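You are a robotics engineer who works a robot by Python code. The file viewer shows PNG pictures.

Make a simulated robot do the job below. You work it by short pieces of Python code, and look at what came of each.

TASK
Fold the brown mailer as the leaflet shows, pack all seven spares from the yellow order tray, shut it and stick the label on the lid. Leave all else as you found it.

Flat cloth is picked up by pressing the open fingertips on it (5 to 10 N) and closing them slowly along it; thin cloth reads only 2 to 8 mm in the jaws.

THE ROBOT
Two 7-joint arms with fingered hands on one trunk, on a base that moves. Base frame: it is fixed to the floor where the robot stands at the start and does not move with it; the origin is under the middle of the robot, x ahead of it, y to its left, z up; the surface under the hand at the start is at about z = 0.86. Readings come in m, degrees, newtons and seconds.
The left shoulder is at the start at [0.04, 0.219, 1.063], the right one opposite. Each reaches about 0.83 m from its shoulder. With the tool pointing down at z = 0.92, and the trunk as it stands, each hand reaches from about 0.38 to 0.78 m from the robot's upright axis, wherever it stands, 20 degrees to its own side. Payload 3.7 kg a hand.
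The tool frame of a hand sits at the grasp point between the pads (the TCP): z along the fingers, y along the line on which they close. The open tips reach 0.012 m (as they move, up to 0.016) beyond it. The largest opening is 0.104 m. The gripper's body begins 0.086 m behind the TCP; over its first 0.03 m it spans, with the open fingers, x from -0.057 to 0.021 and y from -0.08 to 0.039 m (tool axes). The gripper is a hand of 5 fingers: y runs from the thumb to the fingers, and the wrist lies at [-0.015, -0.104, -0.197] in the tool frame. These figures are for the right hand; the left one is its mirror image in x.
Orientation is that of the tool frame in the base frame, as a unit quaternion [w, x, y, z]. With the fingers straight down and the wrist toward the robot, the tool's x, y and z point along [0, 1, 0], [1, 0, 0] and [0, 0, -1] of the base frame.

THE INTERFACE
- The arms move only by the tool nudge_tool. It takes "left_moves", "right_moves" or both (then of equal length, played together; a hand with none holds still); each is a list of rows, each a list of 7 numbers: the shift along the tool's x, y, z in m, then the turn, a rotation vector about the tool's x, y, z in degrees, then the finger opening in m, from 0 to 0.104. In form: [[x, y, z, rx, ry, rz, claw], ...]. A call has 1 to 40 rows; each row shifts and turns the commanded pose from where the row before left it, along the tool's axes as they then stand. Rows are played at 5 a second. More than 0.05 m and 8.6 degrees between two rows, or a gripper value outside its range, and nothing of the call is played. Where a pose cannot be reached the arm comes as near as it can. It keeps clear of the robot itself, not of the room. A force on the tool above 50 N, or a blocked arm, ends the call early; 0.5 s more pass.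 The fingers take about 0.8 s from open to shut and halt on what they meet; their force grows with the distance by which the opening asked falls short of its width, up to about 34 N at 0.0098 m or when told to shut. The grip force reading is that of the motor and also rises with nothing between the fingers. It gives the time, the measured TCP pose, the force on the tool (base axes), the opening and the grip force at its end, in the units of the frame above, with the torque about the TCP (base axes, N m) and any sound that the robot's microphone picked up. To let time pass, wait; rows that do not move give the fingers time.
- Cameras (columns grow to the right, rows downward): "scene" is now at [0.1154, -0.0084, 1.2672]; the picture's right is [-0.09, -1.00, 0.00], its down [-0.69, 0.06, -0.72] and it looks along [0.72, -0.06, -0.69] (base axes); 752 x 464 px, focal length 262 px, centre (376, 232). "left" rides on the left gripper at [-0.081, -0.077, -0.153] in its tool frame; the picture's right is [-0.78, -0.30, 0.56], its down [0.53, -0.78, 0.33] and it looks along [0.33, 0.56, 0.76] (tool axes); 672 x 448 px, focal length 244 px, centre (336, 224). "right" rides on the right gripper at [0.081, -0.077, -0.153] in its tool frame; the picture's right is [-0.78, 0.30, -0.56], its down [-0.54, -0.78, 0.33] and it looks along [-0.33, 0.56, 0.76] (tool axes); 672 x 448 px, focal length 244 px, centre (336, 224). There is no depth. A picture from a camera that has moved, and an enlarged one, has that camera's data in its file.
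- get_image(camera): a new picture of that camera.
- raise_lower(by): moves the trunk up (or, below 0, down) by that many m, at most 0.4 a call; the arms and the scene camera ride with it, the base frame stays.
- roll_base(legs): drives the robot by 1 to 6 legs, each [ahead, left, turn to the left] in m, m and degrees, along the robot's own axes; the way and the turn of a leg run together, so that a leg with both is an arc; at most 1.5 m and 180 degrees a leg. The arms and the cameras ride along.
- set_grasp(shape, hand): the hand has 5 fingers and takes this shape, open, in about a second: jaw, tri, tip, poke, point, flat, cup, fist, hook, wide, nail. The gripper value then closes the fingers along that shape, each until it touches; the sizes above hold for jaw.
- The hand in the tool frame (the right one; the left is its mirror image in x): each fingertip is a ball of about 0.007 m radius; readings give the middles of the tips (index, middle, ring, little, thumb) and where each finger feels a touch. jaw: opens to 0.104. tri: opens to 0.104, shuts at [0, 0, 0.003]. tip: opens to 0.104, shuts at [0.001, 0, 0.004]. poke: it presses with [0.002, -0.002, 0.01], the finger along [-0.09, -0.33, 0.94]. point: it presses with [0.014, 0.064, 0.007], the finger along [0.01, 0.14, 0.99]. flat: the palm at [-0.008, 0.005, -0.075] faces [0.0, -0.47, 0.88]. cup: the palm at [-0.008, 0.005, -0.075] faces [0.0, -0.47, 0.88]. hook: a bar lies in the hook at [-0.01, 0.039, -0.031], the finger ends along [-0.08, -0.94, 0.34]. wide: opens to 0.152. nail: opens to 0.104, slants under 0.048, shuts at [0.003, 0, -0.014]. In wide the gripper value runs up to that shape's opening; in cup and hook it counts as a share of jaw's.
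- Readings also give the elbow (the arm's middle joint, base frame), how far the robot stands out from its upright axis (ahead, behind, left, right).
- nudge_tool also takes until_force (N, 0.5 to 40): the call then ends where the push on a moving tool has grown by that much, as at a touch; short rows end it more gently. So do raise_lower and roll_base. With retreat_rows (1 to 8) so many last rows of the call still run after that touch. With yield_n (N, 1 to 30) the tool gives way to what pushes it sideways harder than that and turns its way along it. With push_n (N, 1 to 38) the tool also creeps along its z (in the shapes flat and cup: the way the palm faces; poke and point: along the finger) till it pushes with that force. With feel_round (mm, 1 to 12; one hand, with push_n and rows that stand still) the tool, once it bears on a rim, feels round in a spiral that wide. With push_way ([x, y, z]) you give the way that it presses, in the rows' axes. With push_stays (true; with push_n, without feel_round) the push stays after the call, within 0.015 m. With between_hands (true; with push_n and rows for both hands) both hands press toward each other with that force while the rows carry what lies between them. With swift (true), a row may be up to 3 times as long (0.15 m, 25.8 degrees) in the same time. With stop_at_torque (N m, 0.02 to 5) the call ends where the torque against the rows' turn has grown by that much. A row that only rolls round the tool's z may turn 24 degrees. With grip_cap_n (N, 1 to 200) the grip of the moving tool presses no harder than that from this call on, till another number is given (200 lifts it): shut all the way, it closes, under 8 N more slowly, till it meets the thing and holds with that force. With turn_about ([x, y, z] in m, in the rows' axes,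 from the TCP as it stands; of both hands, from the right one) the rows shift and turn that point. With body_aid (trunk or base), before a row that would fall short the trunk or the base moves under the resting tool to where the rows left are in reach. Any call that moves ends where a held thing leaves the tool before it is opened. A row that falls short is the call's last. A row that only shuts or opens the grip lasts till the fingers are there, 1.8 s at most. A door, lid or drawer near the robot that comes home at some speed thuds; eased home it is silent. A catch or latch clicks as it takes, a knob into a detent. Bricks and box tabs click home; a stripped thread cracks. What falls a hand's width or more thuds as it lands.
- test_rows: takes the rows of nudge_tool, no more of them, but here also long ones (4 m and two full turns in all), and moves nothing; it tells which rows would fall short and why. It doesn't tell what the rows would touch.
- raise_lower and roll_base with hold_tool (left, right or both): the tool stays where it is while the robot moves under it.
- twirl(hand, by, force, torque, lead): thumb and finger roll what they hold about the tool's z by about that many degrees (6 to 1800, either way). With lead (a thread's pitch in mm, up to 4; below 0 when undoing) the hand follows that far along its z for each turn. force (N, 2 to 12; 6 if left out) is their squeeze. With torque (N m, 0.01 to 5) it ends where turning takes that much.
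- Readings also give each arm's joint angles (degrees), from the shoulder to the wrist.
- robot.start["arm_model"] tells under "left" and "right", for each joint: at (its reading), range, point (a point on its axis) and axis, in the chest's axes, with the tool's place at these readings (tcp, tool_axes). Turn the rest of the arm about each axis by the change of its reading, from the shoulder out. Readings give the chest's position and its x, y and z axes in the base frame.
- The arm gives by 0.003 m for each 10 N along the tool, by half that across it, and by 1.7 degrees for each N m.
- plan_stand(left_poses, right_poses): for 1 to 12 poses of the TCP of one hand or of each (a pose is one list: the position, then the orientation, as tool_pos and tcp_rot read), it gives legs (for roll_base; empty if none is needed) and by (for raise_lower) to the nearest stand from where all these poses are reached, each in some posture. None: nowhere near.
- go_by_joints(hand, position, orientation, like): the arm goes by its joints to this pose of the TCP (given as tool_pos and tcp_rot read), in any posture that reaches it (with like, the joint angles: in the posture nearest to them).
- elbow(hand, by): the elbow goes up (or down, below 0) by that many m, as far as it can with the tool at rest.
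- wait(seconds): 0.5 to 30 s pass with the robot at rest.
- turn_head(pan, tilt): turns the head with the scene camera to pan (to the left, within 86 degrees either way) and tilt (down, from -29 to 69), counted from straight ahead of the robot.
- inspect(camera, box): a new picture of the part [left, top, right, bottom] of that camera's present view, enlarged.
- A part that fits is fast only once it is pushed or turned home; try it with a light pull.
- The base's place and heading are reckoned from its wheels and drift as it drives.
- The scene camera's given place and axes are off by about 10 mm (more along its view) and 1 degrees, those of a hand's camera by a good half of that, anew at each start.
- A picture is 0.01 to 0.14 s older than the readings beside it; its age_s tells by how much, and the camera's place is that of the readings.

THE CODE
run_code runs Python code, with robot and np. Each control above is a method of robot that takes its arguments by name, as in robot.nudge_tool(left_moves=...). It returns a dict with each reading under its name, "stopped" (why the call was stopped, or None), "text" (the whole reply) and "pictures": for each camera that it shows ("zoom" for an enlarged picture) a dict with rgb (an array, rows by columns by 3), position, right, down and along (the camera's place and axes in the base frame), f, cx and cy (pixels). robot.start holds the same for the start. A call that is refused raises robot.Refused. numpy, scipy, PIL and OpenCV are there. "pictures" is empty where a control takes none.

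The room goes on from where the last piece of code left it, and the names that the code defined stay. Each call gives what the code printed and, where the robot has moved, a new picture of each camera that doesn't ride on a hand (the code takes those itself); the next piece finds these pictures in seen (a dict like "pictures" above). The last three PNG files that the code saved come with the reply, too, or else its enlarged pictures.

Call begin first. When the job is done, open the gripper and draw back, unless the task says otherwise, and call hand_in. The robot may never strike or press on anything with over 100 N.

Request:
begin()

```text
The code runs in /workdir/runs/start0.
clock: 0.0
left_tool_pos: [0.5572, 0.2162, 0.9786]
left_tcp_rot: [0.0, 0.707, 0.707, -0.001]
left_contact_force: [0.2, -0.6, 0.3]
left_moment: [0.01, -0.02, 0.01]
left_opening: 0.1036
left_finger_force: 0.0
left_shape: jaw
left_fingertips: [[-0.0059, 0.0577, 0.0035], [0.0116, 0.0582, 0.0043], [0.0282, 0.0599, 0.0002], [0.0428, 0.0565, -0.0188], [0.0003, -0.0586, 0.0019]]
left_joint angles: [76.7, 40.8, -48.7, 99.0, 54.9, -97.7, 42.1]
left_elbow: [0.2843, 0.4151, 1.0173]
right_tool_pos: [0.5285, -0.2453, 0.985]
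right_tcp_rot: [-0.001, 0.707, 0.707, -0.001]
right_contact_force: [-0.8, 0.0, -0.5]
right_moment: [0.01, 0.0, -0.01]
right_opening: 0.1035
right_finger_force: 0.1
right_shape: jaw
right_fingertips: [[0.0059, 0.0579, 0.0034], [-0.011, 0.059, 0.0038], [-0.0279, 0.0589, 0.0005], [-0.0437, 0.057, -0.019], [0.0006, -0.0587, 0.0024]]
right_joint angles: [73.8, 46.2, -43.8, 105.4, -122.3, 100.3, -138.4]
right_elbow: [0.2631, -0.4376, 1.0134]
trunk travel left (down, up): [-0.3, 0.171]
robot x, y, heading: [0.0015, 0.0003, -0.1]
stands out: [0.634, 0.398, 0.494, 0.518]
chest position: [0.002, 0.0007, 1.0622]
chest axes: [[1.0, 0.0, -0.0021], [0.0, 1.0, 0.0001], [0.0021, -0.0001, 1.0]]
head pan, tilt: [-5.1, 43.9]
at 0 s; pictures: scene
```

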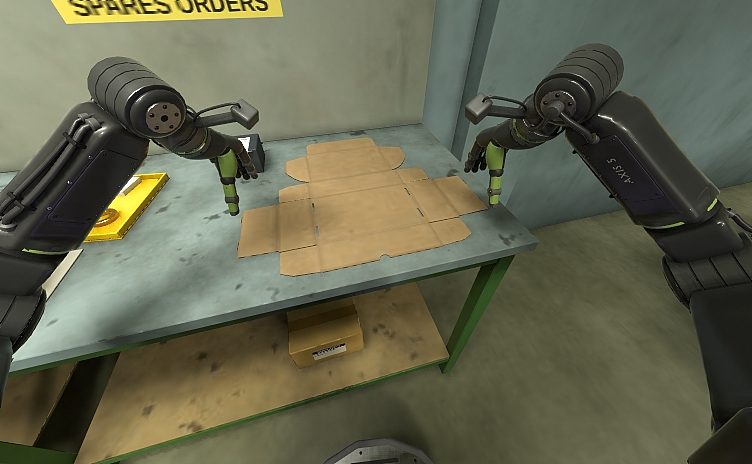

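```python
from PIL import Image
import os, json
def save(p, name):
    Image.fromarray(np.asarray(p['rgb']).astype(np.uint8)).save(name)
print(robot.start.keys())
print(robot.start['arm_model'])
r=robot.get_image(camera='left'); save(r['pictures']['left'],'l.png')
r=robot.get_image(camera='right'); save(r['pictures']['right'],'r.png')
r=robot.turn_head(pan=45,tilt=40)
print(r['text'])
```

```text
dict_keys(['stopped', 'text', 'clock', 'left_tool_pos', 'left_tcp_rot', 'left_contact_force', 'left_moment', 'left_opening', 'left_finger_force', 'left_shape', 'left_fingertips', 'left_joint angles', 'left_elbow', 'right_tool_pos', 'right_tcp_rot', 'right_contact_force', 'right_moment', 'right_opening', 'right_finger_force', 'right_shape', 'right_fingertips', 'right_joint angles', 'right_elbow', 'trunk travel left (down, up)', 'robot x, y, heading', 'stands out', 'chest position', 'chest axes', 'head pan, tilt', 'pictures', 'arm_model'])
{'left': {'at': [76.7, 40.76, -48.72, 98.97, 54.93, -97.67, 42.08], 'range': [[-66.0, 170.0], [-23.0, 147.0], [-147.0, 147.0], [2.0, 144.0], [-164.0, 164.0], [-115.0, 115.0], [-172.0, 172.0]], 'point': [[0.0377, 0.1508, 0.0006], [0.0377, 0.2193, 0.0006], [0.1079, 0.2814, -0.0158], [0.2842, 0.415, -0.0436], [0.3481, 0.3639, 0.0063], [0.4488, 0.2317, 0.116], [0.482, 0.2317, 0.0722]], 'axis': [[0.0, -1.0, 0.0001], [0.228, 0.0001, 0.9737], [-0.7375, -0.6528, 0.1728], [0.248, -0.4998, -0.8299], [-0.5054, 0.664, -0.551], [-0.5339, -0.7423, -0.4048], [-0.6044, 0.0002, 0.7967]], 'slides': [False, False, False, False, False, False, False], 'tcp': [0.5538, 0.2166, -0.0809], 'tool_axes': [[0.0, 1.0, -0.0003], [1.0, 0.0, 0.0032], [0.0032, -0.0003, -1.0]]}, 'right': {'at': [73.84, 46.19, -43.76, 105.36, -122.29, 100.26, -138.44], 'range': [[-66.0, 170.0], [-23.0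, 147.0], [-147.0, 147.0], [2.0, 144.0], [-164.0, 164.0], [-115.0, 115.0], [-172.0, 172.0]], 'point': [[0.0377, -0.1505, 0.0007], [0.0377, -0.219, 0.0007], [0.101, -0.2877, -0.0175], [0.2624, -0.4383, -0.0488], [0.3236, -0.3885, 0.0054], [0.419, -0.2585, 0.1223], [0.4522, -0.2585, 0.0785]], 'axis': [[0.0, -1.0, 0.0001], [-0.2763, -0.0001, -0.9611], [0.6653, -0.7217, -0.1912], [-0.3098, -0.4998, 0.8088], [0.4788, 0.6529, 0.5869], [-0.5289, 0.7481, -0.4008], [0.6043, 0.0003, -0.7968]], 'slides': [False, False, False, False, False, False, False], 'tcp': [0.524, -0.2435, -0.0746], 'tool_axes': [[-0.0004, 1.0, 0.0001], [1.0, 0.0004, 0.0031], [0.0031, 0.0001, -1.0]]}}
clock: 1.6
left_tool_pos: [0.5573, 0.2162, 0.9785]
left_tcp_rot: [0.0, 0.707, 0.707, -0.001]
left_contact_force: [-0.8, 0.1, -0.5]
left_moment: [0.0, -0.02, 0.01]
left_opening: 0.1036
left_finger_force: 0.1
left_shape: jaw
left_fingertips: [[-0.0059, 0.0577, 0.0035], [0.0116, 0.0582, 0.0043], [0.0282, 0.0599, 0.0002], [0.0428, 0.0565, -0.0188], [0.0003, -0.0586, 0.0019]]
left_joint angles: [76.7, 40.7, -48.7, 98.9, 54.9, -97.7, 42.1]
left_elbow: [0.2882, 0.4162, 1.017]
right_tool_pos: [0.5286, -0.2453, 0.9848]
right_tcp_rot: [-0.001, 0.707, 0.707, -0.001]
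right_contact_force: [0.4, -0.1, 0.2]
right_moment: [0.01, 0.0, -0.01]
right_opening: 0.1035
right_finger_force: 0.2
right_shape: jaw
right_fingertips: [[0.0059, 0.0579, 0.0034], [-0.011, 0.059, 0.0038], [-0.0279, 0.0589, 0.0005], [-0.0437, 0.057, -0.019], [0.0006, -0.0587, 0.0024]]
right_joint angles: [73.8, 46.2, -43.8, 105.3, -122.3, 100.3, -138.5]
right_elbow: [0.2631, -0.4376, 1.0134]
trunk travel left (down, up): [-0.3, 0.171]
robot x, y, heading: [0.0015, 0.0003, -0.1]
stands out: [0.634, 0.398, 0.494, 0.518]
chest position: [0.002, 0.0008, 1.0622]
chest axes: [[1.0, 0.0, -0.0021], [0.0, 1.0, 0.0001], [0.0021, -0.0001, 1.0]]
head pan, tilt: [44.9, 40.0]
at 2 s; pictures: scene, l.png, r.png
```

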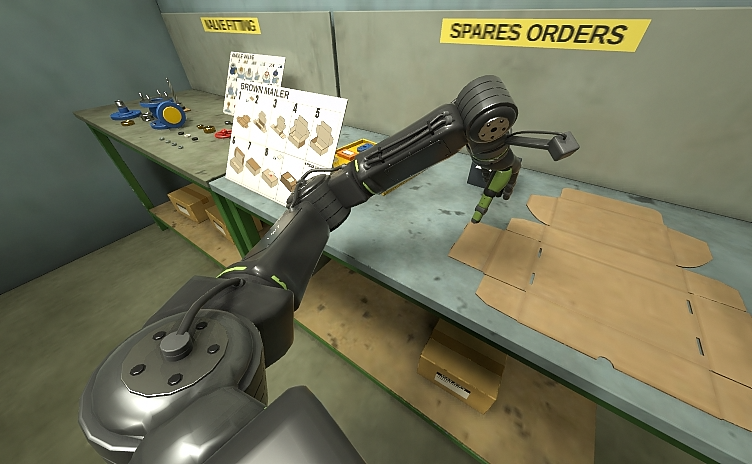

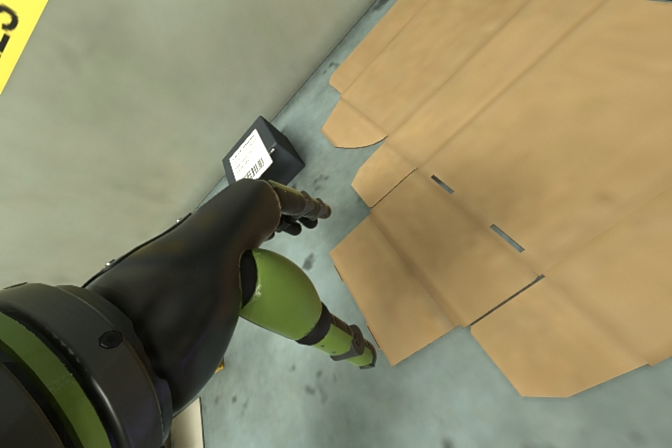

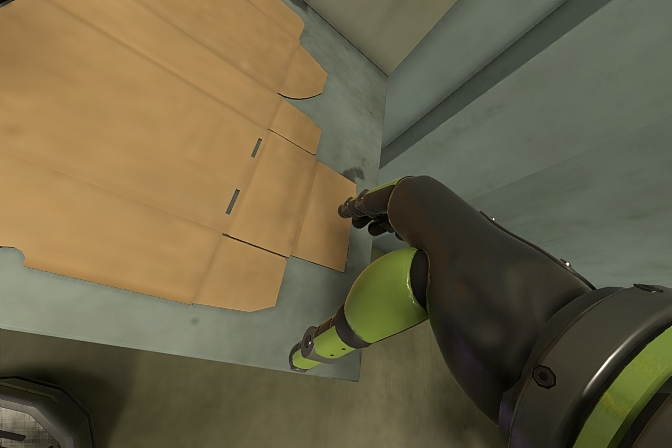

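```python
r=robot.inspect(camera='scene', box=[215,75,365,215]); p=r['pictures']['zoom']; print(p['rgb'].shape); save(p,'z.png')
```

```text
(464, 752, 3)
at 2 s; pictures: z.png
```

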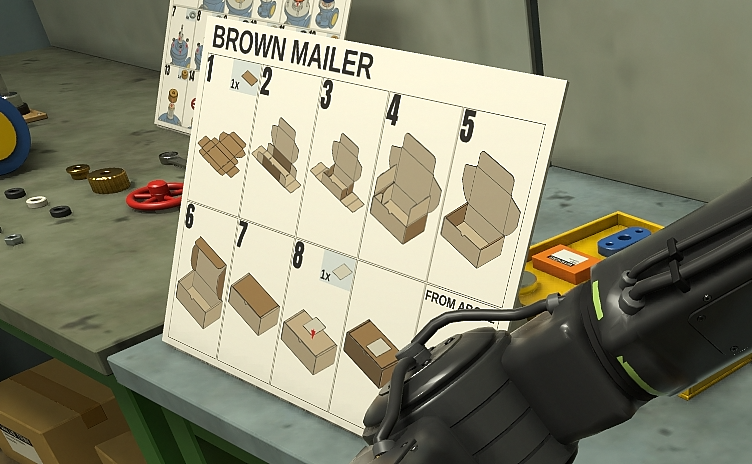

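```python
from scipy.spatial.transform import Rotation as Rot
import cv2
S={'r':r}
def q2R(q): return Rot.from_quat([q[1],q[2],q[3],q[0]]).as_matrix()
def R2q(R):
    q=Rot.from_matrix(R).as_quat(); return [float(q[3]),float(q[0]),float(q[1]),float(q[2])]
last={}
def upd(r):
    for k,v in r.items():
        if k not in('pictures','text'): last[k]=v
    return r
upd(robot.wait(seconds=0.5))
def pose(h): return np.array(last[h+'_tool_pos']), q2R(last[h+'_tcp_rot'])
def brief(h=None):
    for hh in ([h] if h else ['left','right']):
        p,R=pose(hh)
        print(hh,'p',np.round(p,4),'z',np.round(R[:,2],2),'y',np.round(R[:,1],2),'F',last[hh+'_contact_force'],'op',last[hh+'_opening'],'gf',last[hh+'_finger_force'],'J',last[hh+'_joint angles'])
    if last.get('stopped'): print('STOPPED',last['stopped'])
def ray(p,u,v):
    d=np.array(p['along'])+np.array(p['right'])*(u-p['cx'])/p['f']+np.array(p['down'])*(v-p['cy'])/p['f']
    return np.array(p['position']), d/np.linalg.norm(d)
def onz(p,u,v,z):
    o,d=ray(p,u,v); return o+d*(z-o[2])/d[2]
def proj(p,X):
    d=np.array(X)-np.array(p['position']); z=d@np.array(p['along'])
    return np.array([p['cx']+p['f']*(d@np.array(p['right']))/z, p['cy']+p['f']*(d@np.array(p['down']))/z])
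def pic(cam,name=None):
    r=robot.get_image(camera=cam); p=r['pictures'][cam]
    if name: save(p,name)
    return p
def zoom(cam,box,name=None):
    r=robot.inspect(camera=cam,box=[int(b) for b in box]); p=r['pictures']['zoom']
    if name: save(p,name)
    return p
r=upd(robot.raise_lower(by=0.15)); brief()
r=upd(robot.elbow(hand='left',by=-0.15)); brief(); print(r['text'])
```

```text
left p [0.5579 0.2172 1.1281] z [-0.  0. -1.] y [ 1.  0. -0.] F [0.2, -0.8, -0.6] op 0.1036 gf 0.2 J [76.3, 40.8, -48.5, 99.4, 54.7, -97.7, 42.2]
right p [ 0.5282 -0.2437  1.1351] z [-0.  0. -1.] y [ 1.  0. -0.] F [1.0, 0.6, 0.0] op 0.1035 gf 0.1 J [73.2, 46.2, -43.3, 105.7, -122.5, 100.4, -138.5]
left p [0.5589 0.2152 1.1285] z [-0. -0. -1.] y [ 1. -0. -0.] F [0.2, -0.4, -0.3] op 0.1036 gf 0.1 J [62.0, 22.2, -19.6, 99.2, 30.8, -114.3, 23.9]
right p [ 0.5284 -0.2439  1.135 ] z [-0.  0. -1.] y [ 1.  0. -0.] F [0.3, 0.1, 0.1] op 0.1035 gf 0.1 J [73.5, 46.1, -43.3, 105.6, -122.5, 100.6, -138.5]
clock: 5.7
left_tool_pos: [0.5589, 0.2152, 1.1285]
left_tcp_rot: [0.0, 0.707, 0.707, -0.001]
left_contact_force: [0.2, -0.4, -0.3]
left_moment: [0.02, 0.03, -0.01]
left_opening: 0.1036
left_finger_force: 0.1
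left_shape: jaw
left_fingertips: [[-0.0059, 0.0577, 0.0035], [0.0116, 0.0582, 0.0043], [0.0282, 0.0599, 0.0002], [0.0428, 0.0565, -0.0188], [0.0003, -0.0586, 0.0019]]
left_joint angles: [62.0, 22.2, -19.6, 99.2, 30.8, -114.3, 23.9]
left_elbow: [0.3085, 0.3344, 1.0901]
left hand out of reach, approached as far as the arm can: row 1
right_tool_pos: [0.5284, -0.2439, 1.135]
right_tcp_rot: [-0.002, 0.707, 0.707, 0.0]
right_contact_force: [0.3, 0.1, 0.1]
right_moment: [0.04, 0.01, 0.04]
right_opening: 0.1035
right_finger_force: 0.1
right_shape: jaw
right_fingertips: [[0.0059, 0.0579, 0.0034], [-0.011, 0.059, 0.0038], [-0.0279, 0.0589, 0.0005], [-0.0437, 0.057, -0.019], [0.0006, -0.0587, 0.0024]]
right_joint angles: [73.5, 46.1, -43.3, 105.6, -122.5, 100.6, -138.5]
right_elbow: [0.2647, -0.4392, 1.1614]
trunk travel left (down, up): [-0.45, 0.021]
robot x, y, heading: [0.0015, 0.0003, -0.1]
stands out: [0.635, 0.306, 0.403, 0.518]
chest position: [0.0037, 0.0002, 1.212]
chest axes: [[1.0, 0.0001, -0.0032], [0.0, 1.0, 0.0008], [0.0032, -0.0008, 1.0]]
head pan, tilt: [44.9, 40.0]
at 6 s; pictures: scene
```

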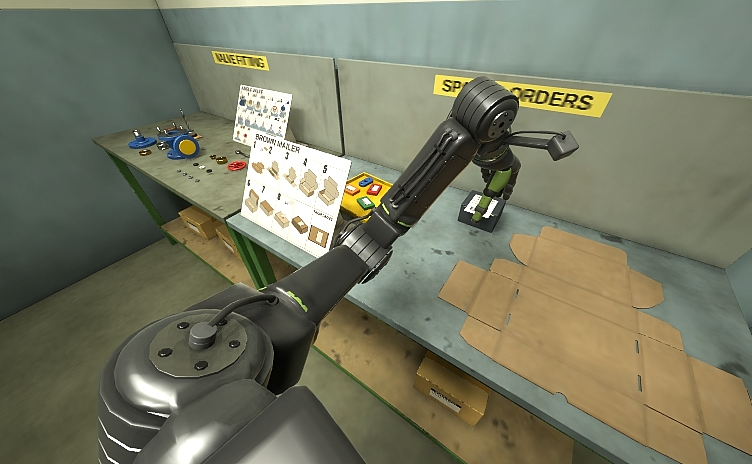

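```python
zoom('scene',[235,125,360,265],'z1.png')
zoom('scene',[240,140,310,205],'z2.png')
zoom('scene',[285,150,355,215],'z3.png')
```

```text
at 6 s; pictures: z1.png, z2.png, z3.png
```

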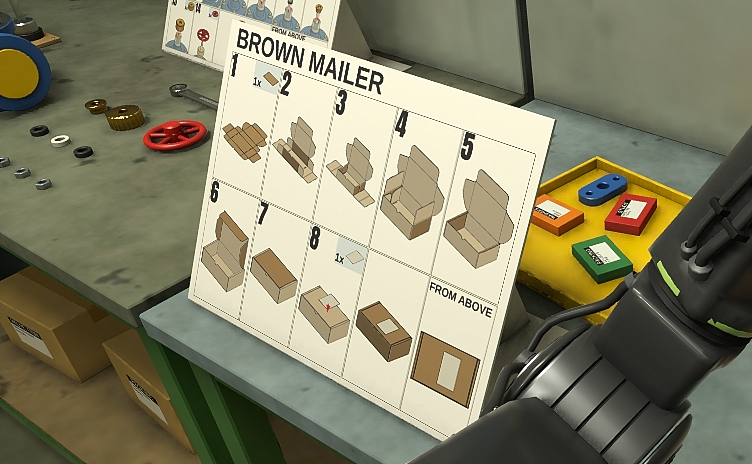

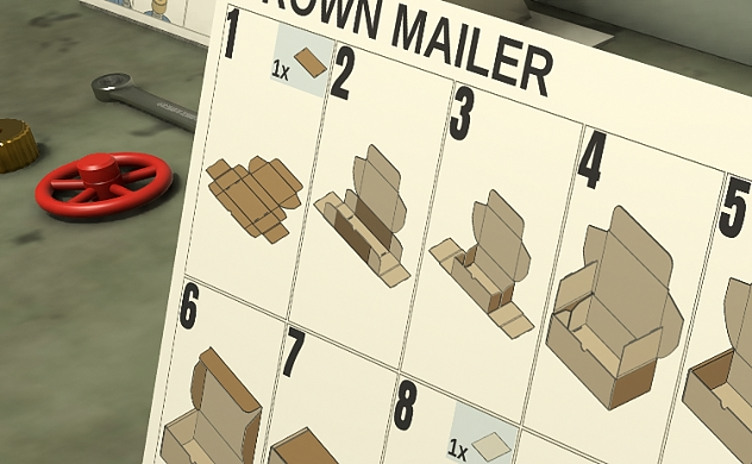

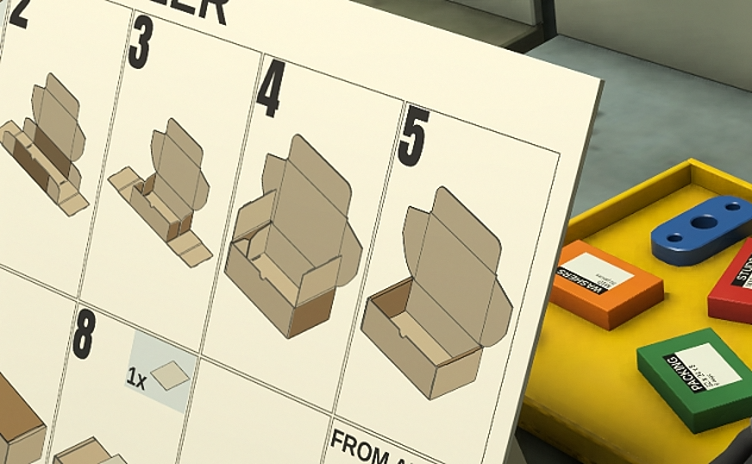

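```python
zoom('scene',[238,180,300,240],'z1.png')
zoom('scene',[280,200,345,262],'z2.png')
zoom('scene',[330,160,410,230],'z3.png')
```

```text
at 6 s; pictures: z1.png, z2.png, z3.png
```

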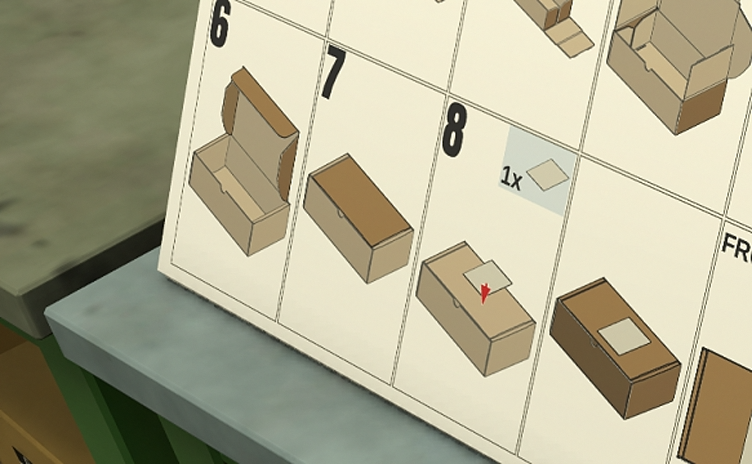

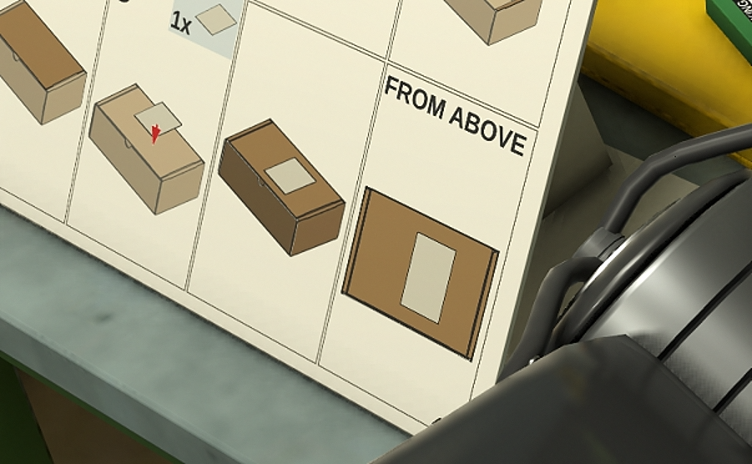

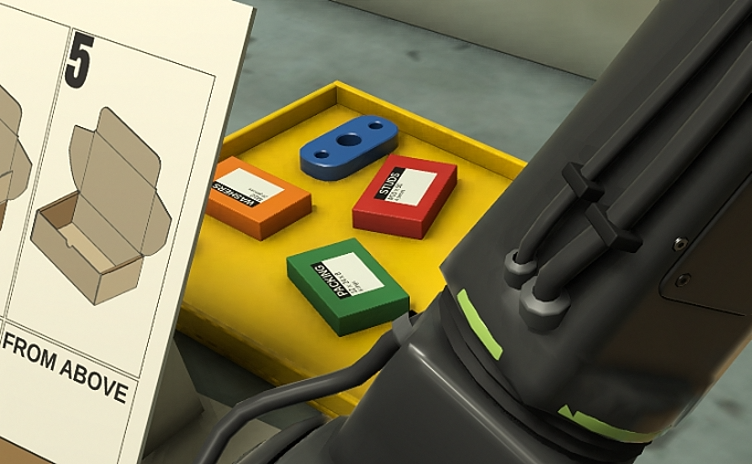

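```python
r=upd(robot.turn_head(pan=-5,tilt=50))
P0=pic('scene','s.png')
Z0=zoom('scene',[230,130,520,320],'z1.png')
print({k:v for k,v in Z0.items() if k!='rgb'})
print({k:v for k,v in P0.items() if k!='rgb'})
```

```text
{'position': array([ 0.1106, -0.0082,  1.4079]), 'right': array([-8.780e-02, -9.961e-01, -1.000e-04]), 'down': array([-0.7645,  0.0674, -0.6411]), 'along': array([ 0.6386, -0.0562, -0.7675]), 'f': 638.8, 'cx': 378.4, 'cy': 249.1, 'age_s': 0.053}
{'position': array([ 0.1106, -0.0082,  1.4079]), 'right': array([-8.780e-02, -9.961e-01, -1.000e-04]), 'down': array([-0.7645,  0.0674, -0.6411]), 'along': array([ 0.6386, -0.0562, -0.7675]), 'f': 261.6, 'cx': 376.0, 'cy': 232.0, 'age_s': 0.053}
at 7 s; pictures: scene, s.png, z1.png
```

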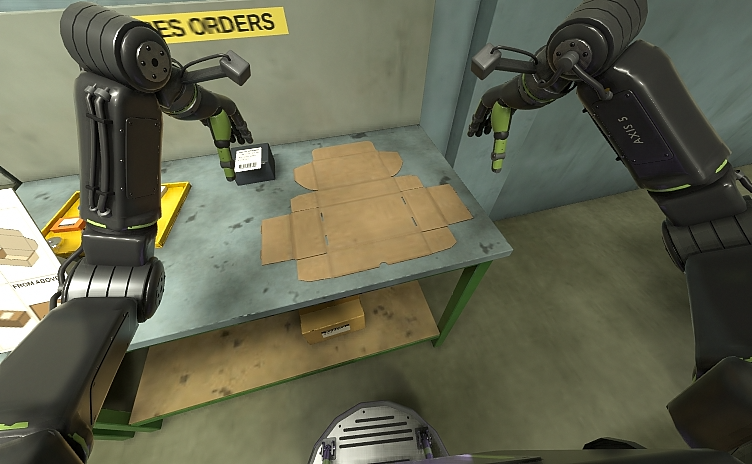

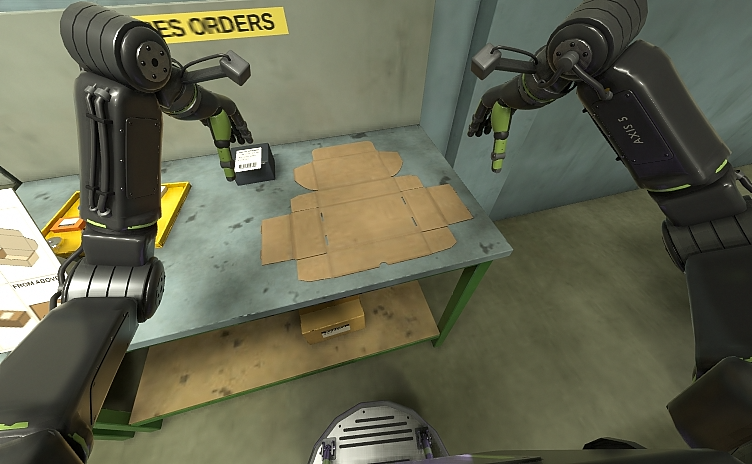

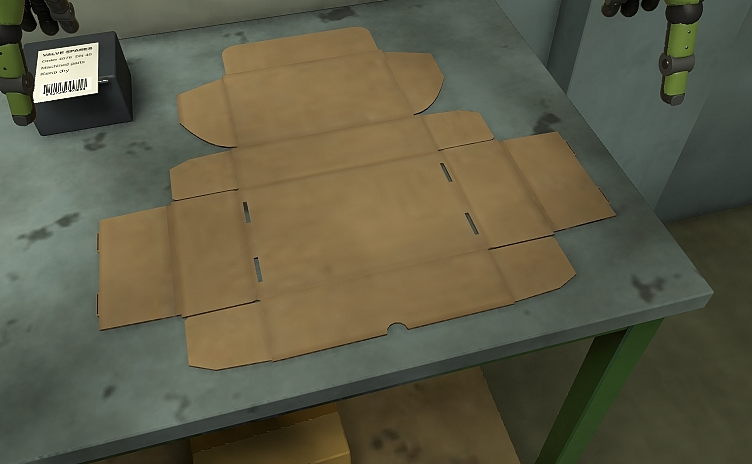

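```python
def ortho(p,z,xr,yr,res=0.001,name=None,grid=0.05,T=None):
    # image: up = +x, left = +y ; T optional (origin, R2) for a local frame
    xs=np.arange(xr[1],xr[0],-res); ys=np.arange(yr[1],yr[0],-res)
    X,Y=np.meshgrid(xs,ys,indexing='ij')
    W=np.stack([X,Y,np.full_like(X,z)],-1)
    if T is not None:
        W=W@T[1].T+T[0]
    d=W-np.array(p['position']); zz=d@np.array(p['along'])
    U=p['cx']+p['f']*(d@np.array(p['right']))/zz; V=p['cy']+p['f']*(d@np.array(p['down']))/zz
    U[zz<0.01]=-10
    im=cv2.remap(np.asarray(p['rgb']).astype(np.uint8),(U-0.5).astype(np.float32),(V-0.5).astype(np.float32),cv2.INTER_CUBIC)
    im=im.copy()
    if grid:
        ov=im.copy()
        for x in np.arange(np.ceil(xr[0]/grid)*grid,xr[1],grid):
            rr=int(round((xr[1]-x)/res)); cv2.line(ov,(0,rr),(im.shape[1],rr),(0,255,255),1); cv2.putText(im,'%.2f'%x,(2,rr-2),0,0.4,(255,255,0),1); cv2.putText(ov,'%.2f'%x,(2,rr-2),0,0.4,(255,255,0),1)
        for y in np.arange(np.ceil(yr[0]/grid)*grid,yr[1],grid):
            cc=int(round((yr[1]-y)/res)); cv2.line(ov,(cc,0),(cc,im.shape[0]),(0,255,255),1); cv2.putText(im,'%.2f'%y,(cc+2,12),0,0.4,(255,255,0),1); cv2.putText(ov,'%.2f'%y,(cc+2,12),0,0.4,(255,255,0),1)
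        im=cv2.addWeighted(im,0.75,ov,0.25,0)
    if name: Image.fromarray(im).save(name)
    return im
ortho(Z0,0.86,(0.38,1.0),(-0.42,0.36),0.0008,'o.png');
```

```text
at 7 s; pictures: o.png
```

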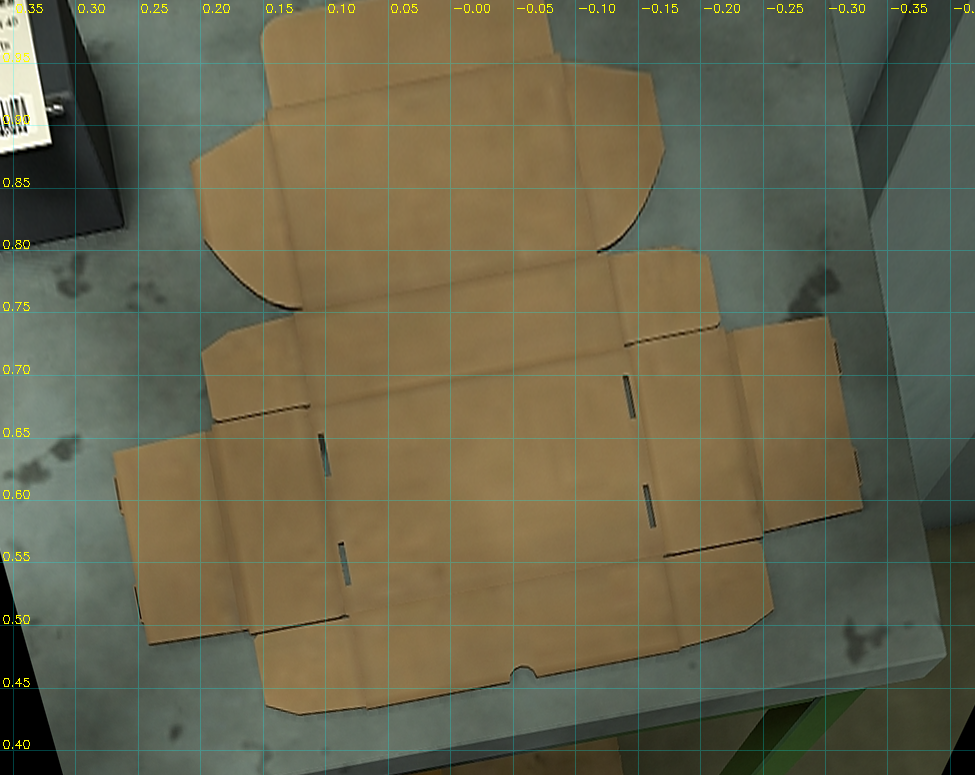

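```python
from scipy.spatial.transform import Slerp
def rows_from(p0,R0,poses):
    rows=[]; p,R=np.array(p0),np.array(R0)
    for (pn,Rn,op) in poses:
        d=R.T@(np.array(pn)-p); rv=Rot.from_matrix(R.T@Rn).as_rotvec(degrees=True)
        rows.append([float(x) for x in (*d,*rv,op)]); p,R=np.array(pn),Rn
    return rows
def nsteps(p0,R0,p1,R1,step,astep):
    a=np.degrees(Rot.from_matrix(R0.T@R1).magnitude())
    return int(max(1,np.ceil(np.linalg.norm(np.array(p1)-p0)/step-1e-6),np.ceil(a/astep-1e-6)))
def interp(p0,R0,p1,R1,n,o0,o1):
    rv=Rot.from_matrix(R0.T@R1).as_rotvec()
    return [(np.array(p0)+(np.array(p1)-p0)*t, R0@Rot.from_rotvec(rv*t).as_matrix(), o0+(o1-o0)*t) for t in np.arange(1,n+1)/n]
OP={'left':0.104,'right':0.104}
def path(h,wps,step=0.03,astep=7):
    p,R=pose(h); o=OP[h]; out=[]
    for w in wps:
        p1=np.array(w[0],float) if w[0] is not None else p; R1=w[1] if len(w)>1 and w[1] is not None else R; o1=w[2] if len(w)>2 and w[2] is not None else o
        out+=interp(p,R,p1,R1,nsteps(p,R,p1,R1,step,astep),o1,o1); p,R,o=p1,R1,o1
    return out
def notes(r):
    keys=set(k for k in r.keys())
    for ln in r['text'].split('\n'):
        if ln.split(':')[0] not in keys and ln.strip(): print('  >>',ln)
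def play(L=None,Rr=None,quiet=False,**kw):
    n=max(len(L or []),len(Rr or []))
    if L is not None: L=L+[L[-1]]*(n-len(L))
    if Rr is not None: Rr=Rr+[Rr[-1]]*(n-len(Rr))
    rl=rows_from(*pose('left'),L) if L else None; rr=rows_from(*pose('right'),Rr) if Rr else None
    for i in range(0,n,40):
        a={}
        if rl: a['left_moves']=rl[i:i+40]; OP['left']=rl[i:i+40][-1][6]
        if rr: a['right_moves']=rr[i:i+40]; OP['right']=rr[i:i+40][-1][6]
        r=upd(robot.nudge_tool(**a,**kw)); notes(r)
        if r['stopped']: break
    if not quiet:
        if L: brief('left')
        if Rr: brief('right')
    return r
def mv(h,*wps,step=0.03,astep=7,**kw):
    P=path(h,wps,step,astep)
    return play(L=P,**kw) if h=='left' else play(Rr=P,**kw)
def test(h,*wps):
    P=path(h,wps,0.3,45); r=robot.test_rows(**{h+'_moves':rows_from(*pose(h),P)}); print(r['text'])
r=upd(robot.roll_base(legs=[[0,0,10.4],[0.0,-0.14,0]])); notes(r); brief(); print(last['robot x, y, heading'])
r=upd(robot.turn_head(pan=0,tilt=50))
Z1=zoom('scene',[230,130,520,320],'z1.png')
```

```text
left p [0.5351 0.1743 1.1284] z [ 0.  0. -1.] y [0.98 0.18 0.  ] F [-0.3, -0.6, -0.1] op 0.1036 gf 0.0 J [62.1, 22.3, -19.9, 99.2, 30.9, -114.3, 24.0]
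right p [ 0.5907 -0.2827  1.1347] z [-0.  0. -1.] y [ 0.98  0.18 -0.  ] F [0.2, -0.6, -1.2] op 0.1035 gf 0.0 J [73.5, 46.1, -43.2, 105.5, -122.4, 100.6, -138.5]
[0.0248, -0.1418, 10.5]
at 11 s; pictures: scene, z1.png
```

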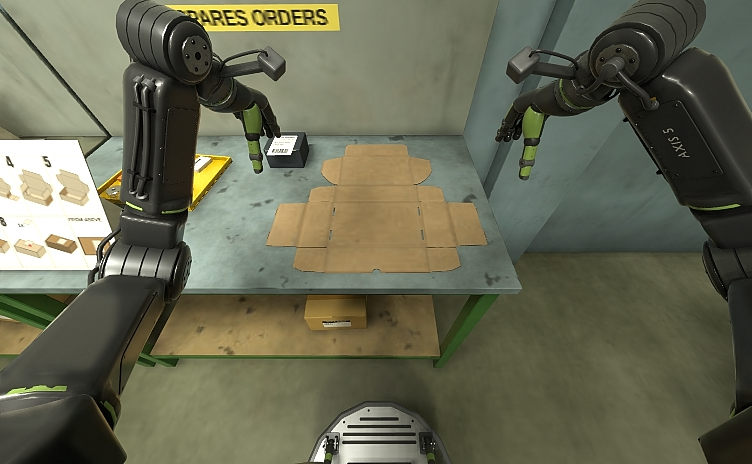

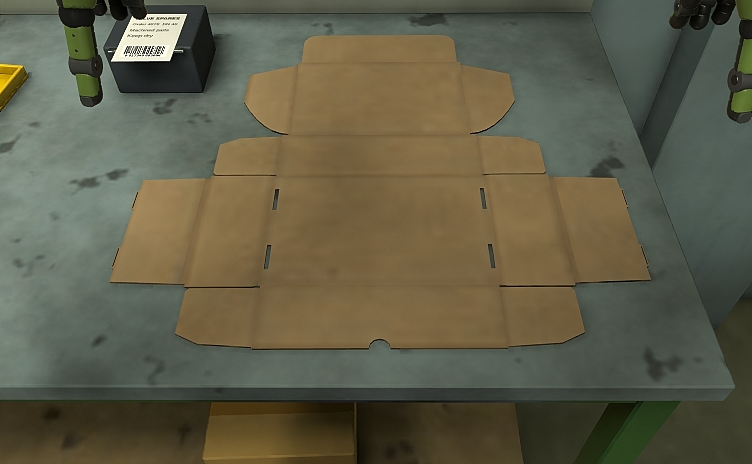

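```python
WR=Rot.from_euler('z',10.5,degrees=True).as_matrix(); WO=np.array([0.0248,-0.1418,0])
def toW(p): return WR.T@(np.array(p)-WO)
def fromW(p): return WR@np.array(p)+WO
def pose(h): return toW(last[h+'_tool_pos']), WR.T@q2R(last[h+'_tcp_rot'])
def force(h): return WR.T@np.array(last[h+'_contact_force'])
def picW(p):
    q=dict(p); q['position']=toW(p['position'])
    for k in('right','down','along'): q[k]=WR.T@np.array(p[k])
    return q
def brief(h=None):
    for hh in ([h] if h else ['left','right']):
        p,R=pose(hh)
        print(hh,'p',np.round(p,4),'z',np.round(R[:,2],2),'y',np.round(R[:,1],2),'F',np.round(force(hh),1),'op',last[hh+'_opening'],'gf',last[hh+'_finger_force'],'J',np.round(last[hh+'_joint angles']).astype(int))
    if last.get('stopped'): print('STOPPED',last['stopped'])
def pic(cam,name=None):
    r=robot.get_image(camera=cam); p=picW(r['pictures'][cam]); p['raw']=r['pictures'][cam]; p['cam']=cam
    if cam!='scene': p['tool']=pose(cam)
    if name: save(p,name)
    return p
def zoom(cam,box,name=None):
    r=robot.inspect(camera=cam,box=[int(b) for b in box]); p=picW(r['pictures']['zoom']); p['cam']=cam
    if cam!='scene': p['tool']=pose(cam)
    if name: save(p,name)
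    return p
Z1=zoom('scene',[250,135,500,285])
ortho(Z1,0.86,(0.36,1.02),(-0.38,0.38),0.0007,'o.png');
zoom('scene',[260,170,370,280],'z1.png'); zoom('scene',[390,140,500,280],'z2.png')
```

```text
at 11 s; pictures: o.png, z1.png, z2.png
```

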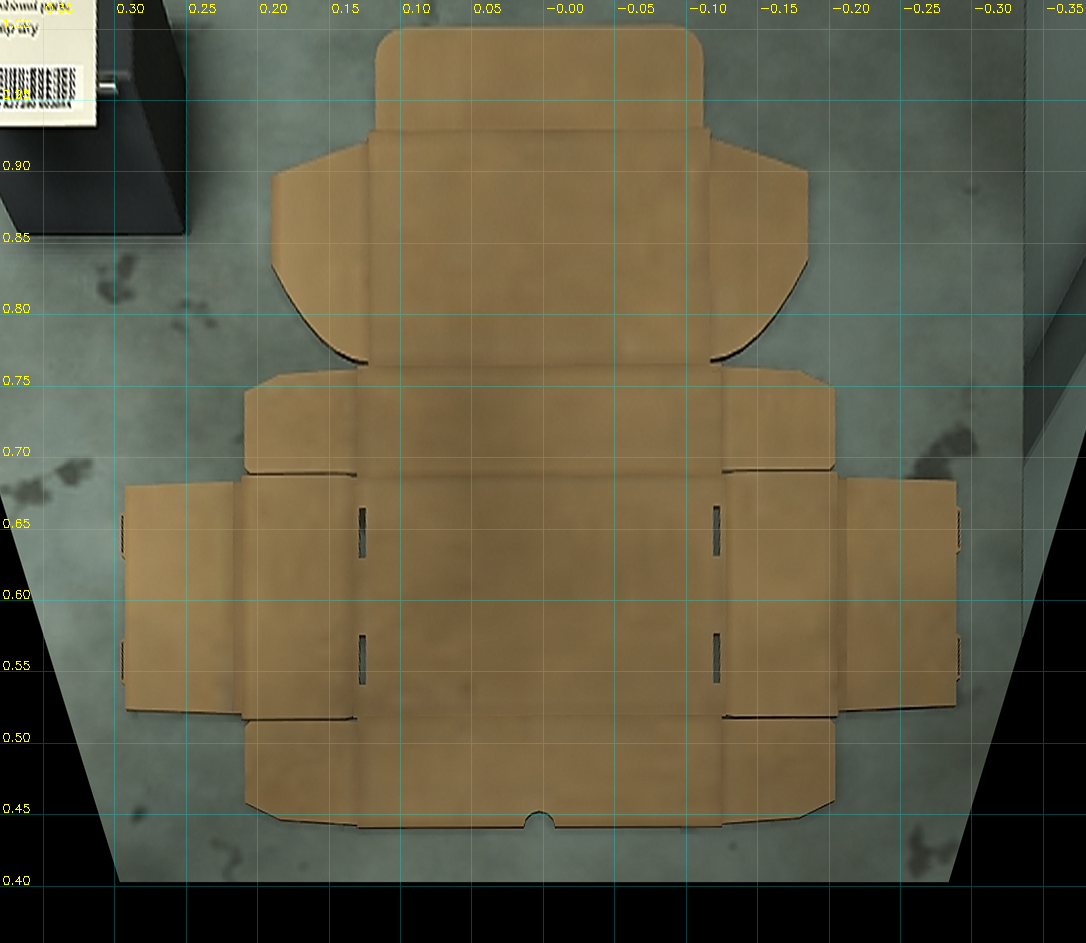

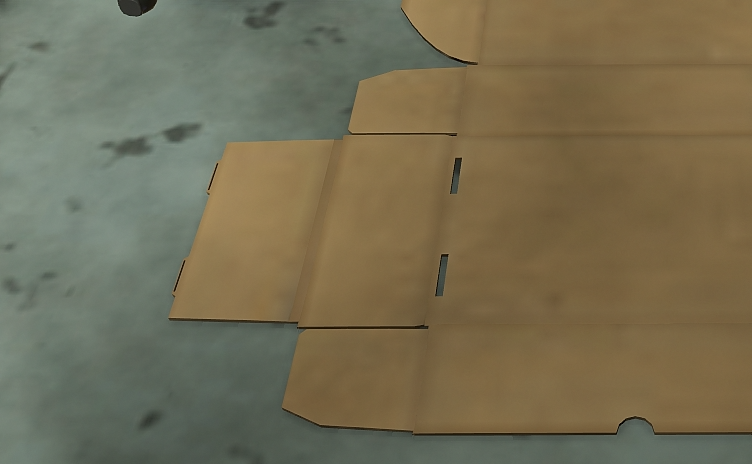

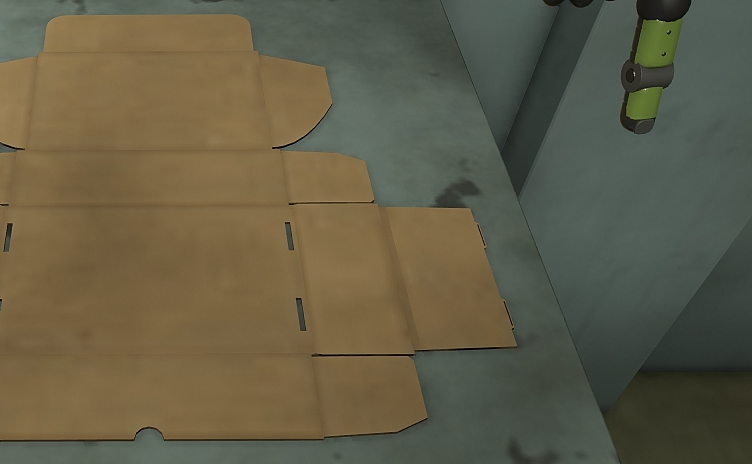

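```python
def mkR(z,y):
    z=np.array(z,float); z/=np.linalg.norm(z); y=np.array(y,float); y=y-z*(y@z); y/=np.linalg.norm(y)
    return np.stack([np.cross(y,z),y,z],1)
RD=mkR([0,0,-1],[1,0,0])
def rz(a): return Rot.from_euler('z',a,degrees=True).as_matrix()
def ry(a): return Rot.from_euler('y',a,degrees=True).as_matrix()
def rx(a): return Rot.from_euler('x',a,degrees=True).as_matrix()
def tips(h):
    p,R=pose(h); return np.array(last[h+'_fingertips'])@R.T+p
r=upd(robot.raise_lower(by=-0.12)); notes(r)
r=upd(robot.elbow(hand='left',by=0.07)); notes(r)
brief()
r=upd(robot.set_grasp(shape='poke',hand='right')); notes(r); print(last['right_fingertips'], last['right_opening'])
pic('right','r.png');
```

```text
left p [0.5596 0.2198 1.0081] z [ 0.  0. -1.] y [ 1. -0.  0.] F [0.6 0.3 0.2] op 0.1036 gf 0.0 J [  74   39  -45   99   52 -100   41]
right p [ 0.5292 -0.2406  1.0137] z [-0.  0. -1.] y [ 1. -0. -0.] F [-0.7  1.   0.5] op 0.1035 gf 0.0 J [  73   46  -43  106 -123  100 -138]
[[0.0015, 0.003, 0.0044], [-0.0095, -0.0037, -0.0416], [-0.025, -0.0074, -0.0491], [-0.0381, -0.0086, -0.0574], [0.0112, -0.0004, -0.0365]] 0.0
at 16 s; pictures: scene, r.png
```

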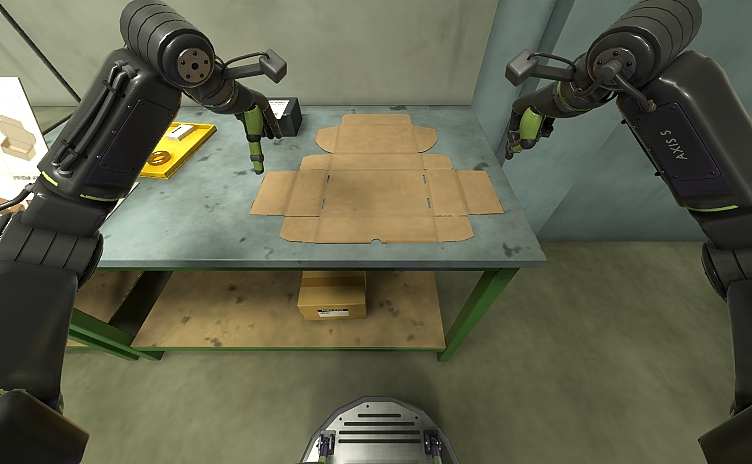

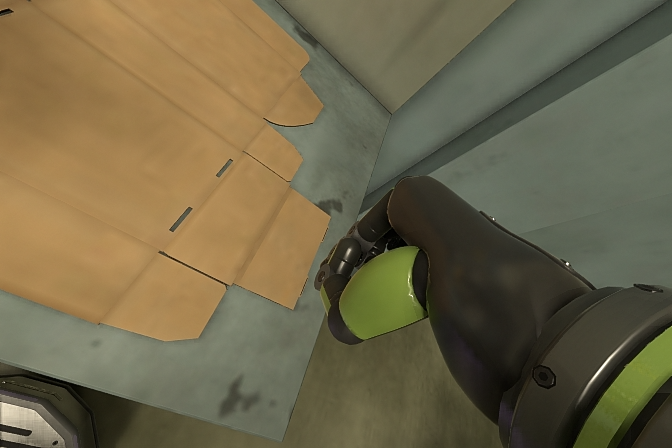

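```python
OP['right']=0.0
mv('right',([0.47,-0.255,0.90],RD,0.0))
mv('right',([0.47,-0.255,0.85],RD,0.0),step=0.003,until_force=2)
print(tips('right')[0])
r=upd(robot.wait(seconds=0.5)); brief('right'); print(tips('right')[0]); print(r['text'])
pic('right','r.png');
```

```text
right p [ 0.4679 -0.2548  0.9017] z [-0.  0. -1.] y [ 1.  0. -0.] F [-0.1  0.6  0.5] op 0.0 gf 0.1 J [  53   60  -43  123 -128   87 -130]
right p [ 0.4684 -0.2551  0.872 ] z [-0.  0. -1.] y [ 1. -0. -0.] F [ 0.4 -0.2  0.3] op 0.0 gf 0.1 J [  49   60  -45  123 -132   83 -130]
STOPPED stopped in row 13 (right hand): the force on the tool changed by as much as was asked; the commanded pose now lies on the row's line, as far along as the tool got
[ 0.46954889 -0.25313815  0.86920167]
right p [ 0.4683 -0.255   0.8718] z [-0.  0. -1.] y [ 1. -0. -0.] F [ 0.5 -0.7  0. ] op 0.0 gf 0.0 J [  49   60  -45  123 -132   83 -129]
[ 0.46876814 -0.25380129  0.86840121]
clock: 21.4
left_tool_pos: [0.5337, 0.1757, 1.0083]
left_tcp_rot: [0.0, 0.64, 0.768, -0.001]
left_contact_force: [-0.3, -0.4, -0.2]
left_mean force: [-0.08, 0.12, 0.23]
left_moment: [0.02, -0.02, 0.0]
left_opening: 0.1036
left_finger_force: 0.0
left_shape: jaw
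left_fingertips: [[-0.0059, 0.0577, 0.0035], [0.0116, 0.0582, 0.0043], [0.0282, 0.0599, 0.0002], [0.0428, 0.0565, -0.0188], [0.0003, -0.0586, 0.0019]]
left_joint angles: [74.3, 39.0, -45.0, 98.8, 52.6, -99.8, 40.5]
left_elbow: [0.2378, 0.3166, 1.0358]
right_tool_pos: [0.5317, -0.3072, 0.8718]
right_tcp_rot: [-0.001, 0.64, 0.768, 0.0]
right_contact_force: [0.6, -0.6, 0.0]
right_mean force: [0.12, 0.44, 0.42]
right_moment: [0.01, -0.01, 0.0]
right_opening: 0.0
right_finger_force: 0.0
right_shape: poke
right_fingertips: [[0.0012, 0.0005, 0.0034], [-0.0091, -0.004, -0.0481], [-0.0254, -0.0071, -0.0553], [-0.0373, -0.0094, -0.0619], [0.0064, -0.0025, -0.0409]]
right_touch: [[0.0046, 0.0035, 0.0105], -, -, -, -]
right_joint angles: [48.8, 60.1, -45.3, 122.7, -131.5, 83.0, -129.4]
right_elbow: [0.2915, -0.5824, 0.9901]
trunk travel left (down, up): [-0.33, 0.141]
robot x, y, heading: [0.0247, -0.1417, 10.5]
stands out: [0.634, 0.384, 0.487, 0.564]
chest position: [0.0265, -0.1359, 1.0932]
chest axes: [[0.9835, 0.1809, -0.0018], [-0.1809, 0.9835, 0.0004], [0.0018, 0.0, 1.0]]
head pan, tilt: [0.1, 50.0]
at 21 s; pictures: scene, r.png
```

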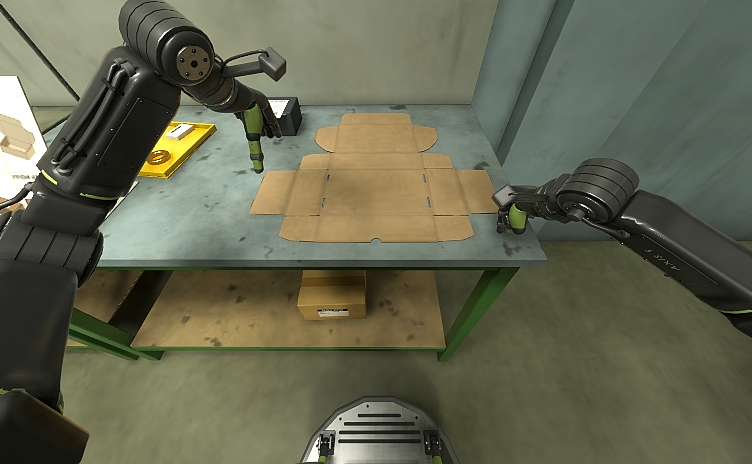

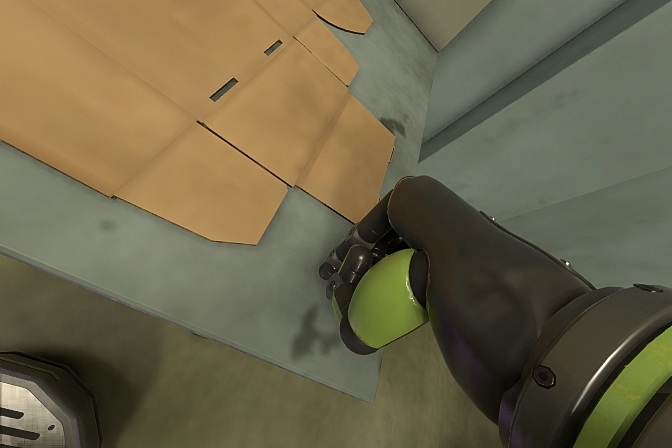

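```python
ZT=0.861
mv('right',([0.47,-0.255,0.95],RD,0.0))
r=upd(robot.set_grasp(shape='poke',hand='left')); OP['left']=0.0
CAL=[]
def mir(p,R):
    M=np.diag([1,-1,1]); return M@np.array(p), M@R@np.diag([-1,1,1])
views=[([0.50,-0.20,0.95],rz(30)@RD),([0.55,-0.17,0.93],rz(70)@RD),([0.58,-0.16,1.0],rz(50)@ry(15)@RD),([0.50,-0.16,0.92],rz(20)@ry(-20)@RD),([0.62,-0.2,0.95],rz(90)@ry(-25)@RD)]
for p,R in views:
    pl,Rl=mir(p,R)
    play(L=path('left',[(pl,Rl,0)]),Rr=path('right',[(p,R,0)]))
    CAL.append(pic('left')); CAL.append(pic('right')); CAL.append(zoom('scene',[240,100,520,260]))
def montage(ims,cols,name,scale=1):
    h=max(i.shape[0] for i in ims); w=max(i.shape[1] for i in ims); rows=(len(ims)+cols-1)//cols
    M=np.zeros((rows*h,cols*w,3),np.uint8)
    for k,i in enumerate(ims): M[(k//cols)*h:(k//cols)*h+i.shape[0],(k%cols)*w:(k%cols)*w+i.shape[1]]=i
    if scale!=1: M=cv2.resize(M,None,fx=scale,fy=scale,interpolation=cv2.INTER_AREA)
    Image.fromarray(M).save(name)
montage([c['rgb'] for c in CAL if c['cam']!='scene'],2,'m.png',0.7)
```

```text
right p [ 0.471  -0.2549  0.9502] z [-0.  0. -1.] y [ 1. -0. -0.] F [0.1 0.1 0.6] op 0.0 gf 0.1 J [  60   58  -42  122 -122   94 -132]
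left p [0.5007 0.204  0.9518] z [-0.  0. -1.] y [ 0.87 -0.5  -0.  ] F [-0.5  1.3 -0.4] op 0.0 gf 0.0 J [ 61  48 -40 110  67 -87  18]
right p [ 0.4997 -0.2015  0.9492] z [ 0.   -0.01 -1.  ] y [ 0.87  0.5  -0.  ] F [ 0.4 -0.4 -0.5] op 0.0 gf 0.0 J [  63   51  -44  110 -111   84 -162]
left p [0.5161 0.189  0.9439] z [ 0.  0. -1.] y [ 0.73 -0.68  0.  ] F [0.1 0.5 0.9] op 0.0 gf 0.0 J [ 62  45 -41 103  74 -83   1]
right p [ 0.5143 -0.1925  0.9441] z [ 0. -0. -1.] y [ 0.76  0.65 -0.  ] F [ 0.  -0.5  0.8] op 0.0 gf 0.1 J [  88   57  -80  104  -93   62 -173]
left p [0.5379 0.1799 0.9638] z [-0.06  0.07 -1.  ] y [ 0.7  -0.71 -0.09] F [-0.5  0.2  0.2] op 0.0 gf 0.0 J [ 69  39 -44  93  74 -90  -3]
right p [ 0.5152 -0.1913  0.9454] z [-0.   -0.01 -1.  ] y [ 0.76  0.65 -0.01] F [-0.6  0.3  0.3] op 0.0 gf 0.0 J [  95   57  -88  104  -91   59 -172]
left p [0.5019 0.16   0.9188] z [ 0.32 -0.12 -0.94] y [ 0.88 -0.32  0.35] F [-0.4  0.2  0.3] op 0.0 gf 0.0 J [ 43  49 -40 127  36 -70  39]
right p [ 0.4993 -0.1608  0.9193] z [ 0.32  0.12 -0.94] y [0.88 0.32 0.34] F [-0.1  0.1 -0.3] op 0.0 gf 0.1 J [  82   62  -88  127 -144   53 -117]
left p [0.5438 0.174  0.9306] z [ 0.25 -0.27 -0.93] y [ 0.66 -0.66  0.37] F [0.  0.2 0.5] op 0.0 gf 0.1 J [ 50  52 -39 105  78 -53  -8]
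right p [ 0.5387 -0.1712  0.9305] z [ 0.26  0.26 -0.93] y [0.69 0.62 0.37] F [-0.3  1.2  1.4] op 0.0 gf 0.1 J [ 110   60 -119  108  -90   17 -173]
at 32 s; pictures: scene, m.png
```

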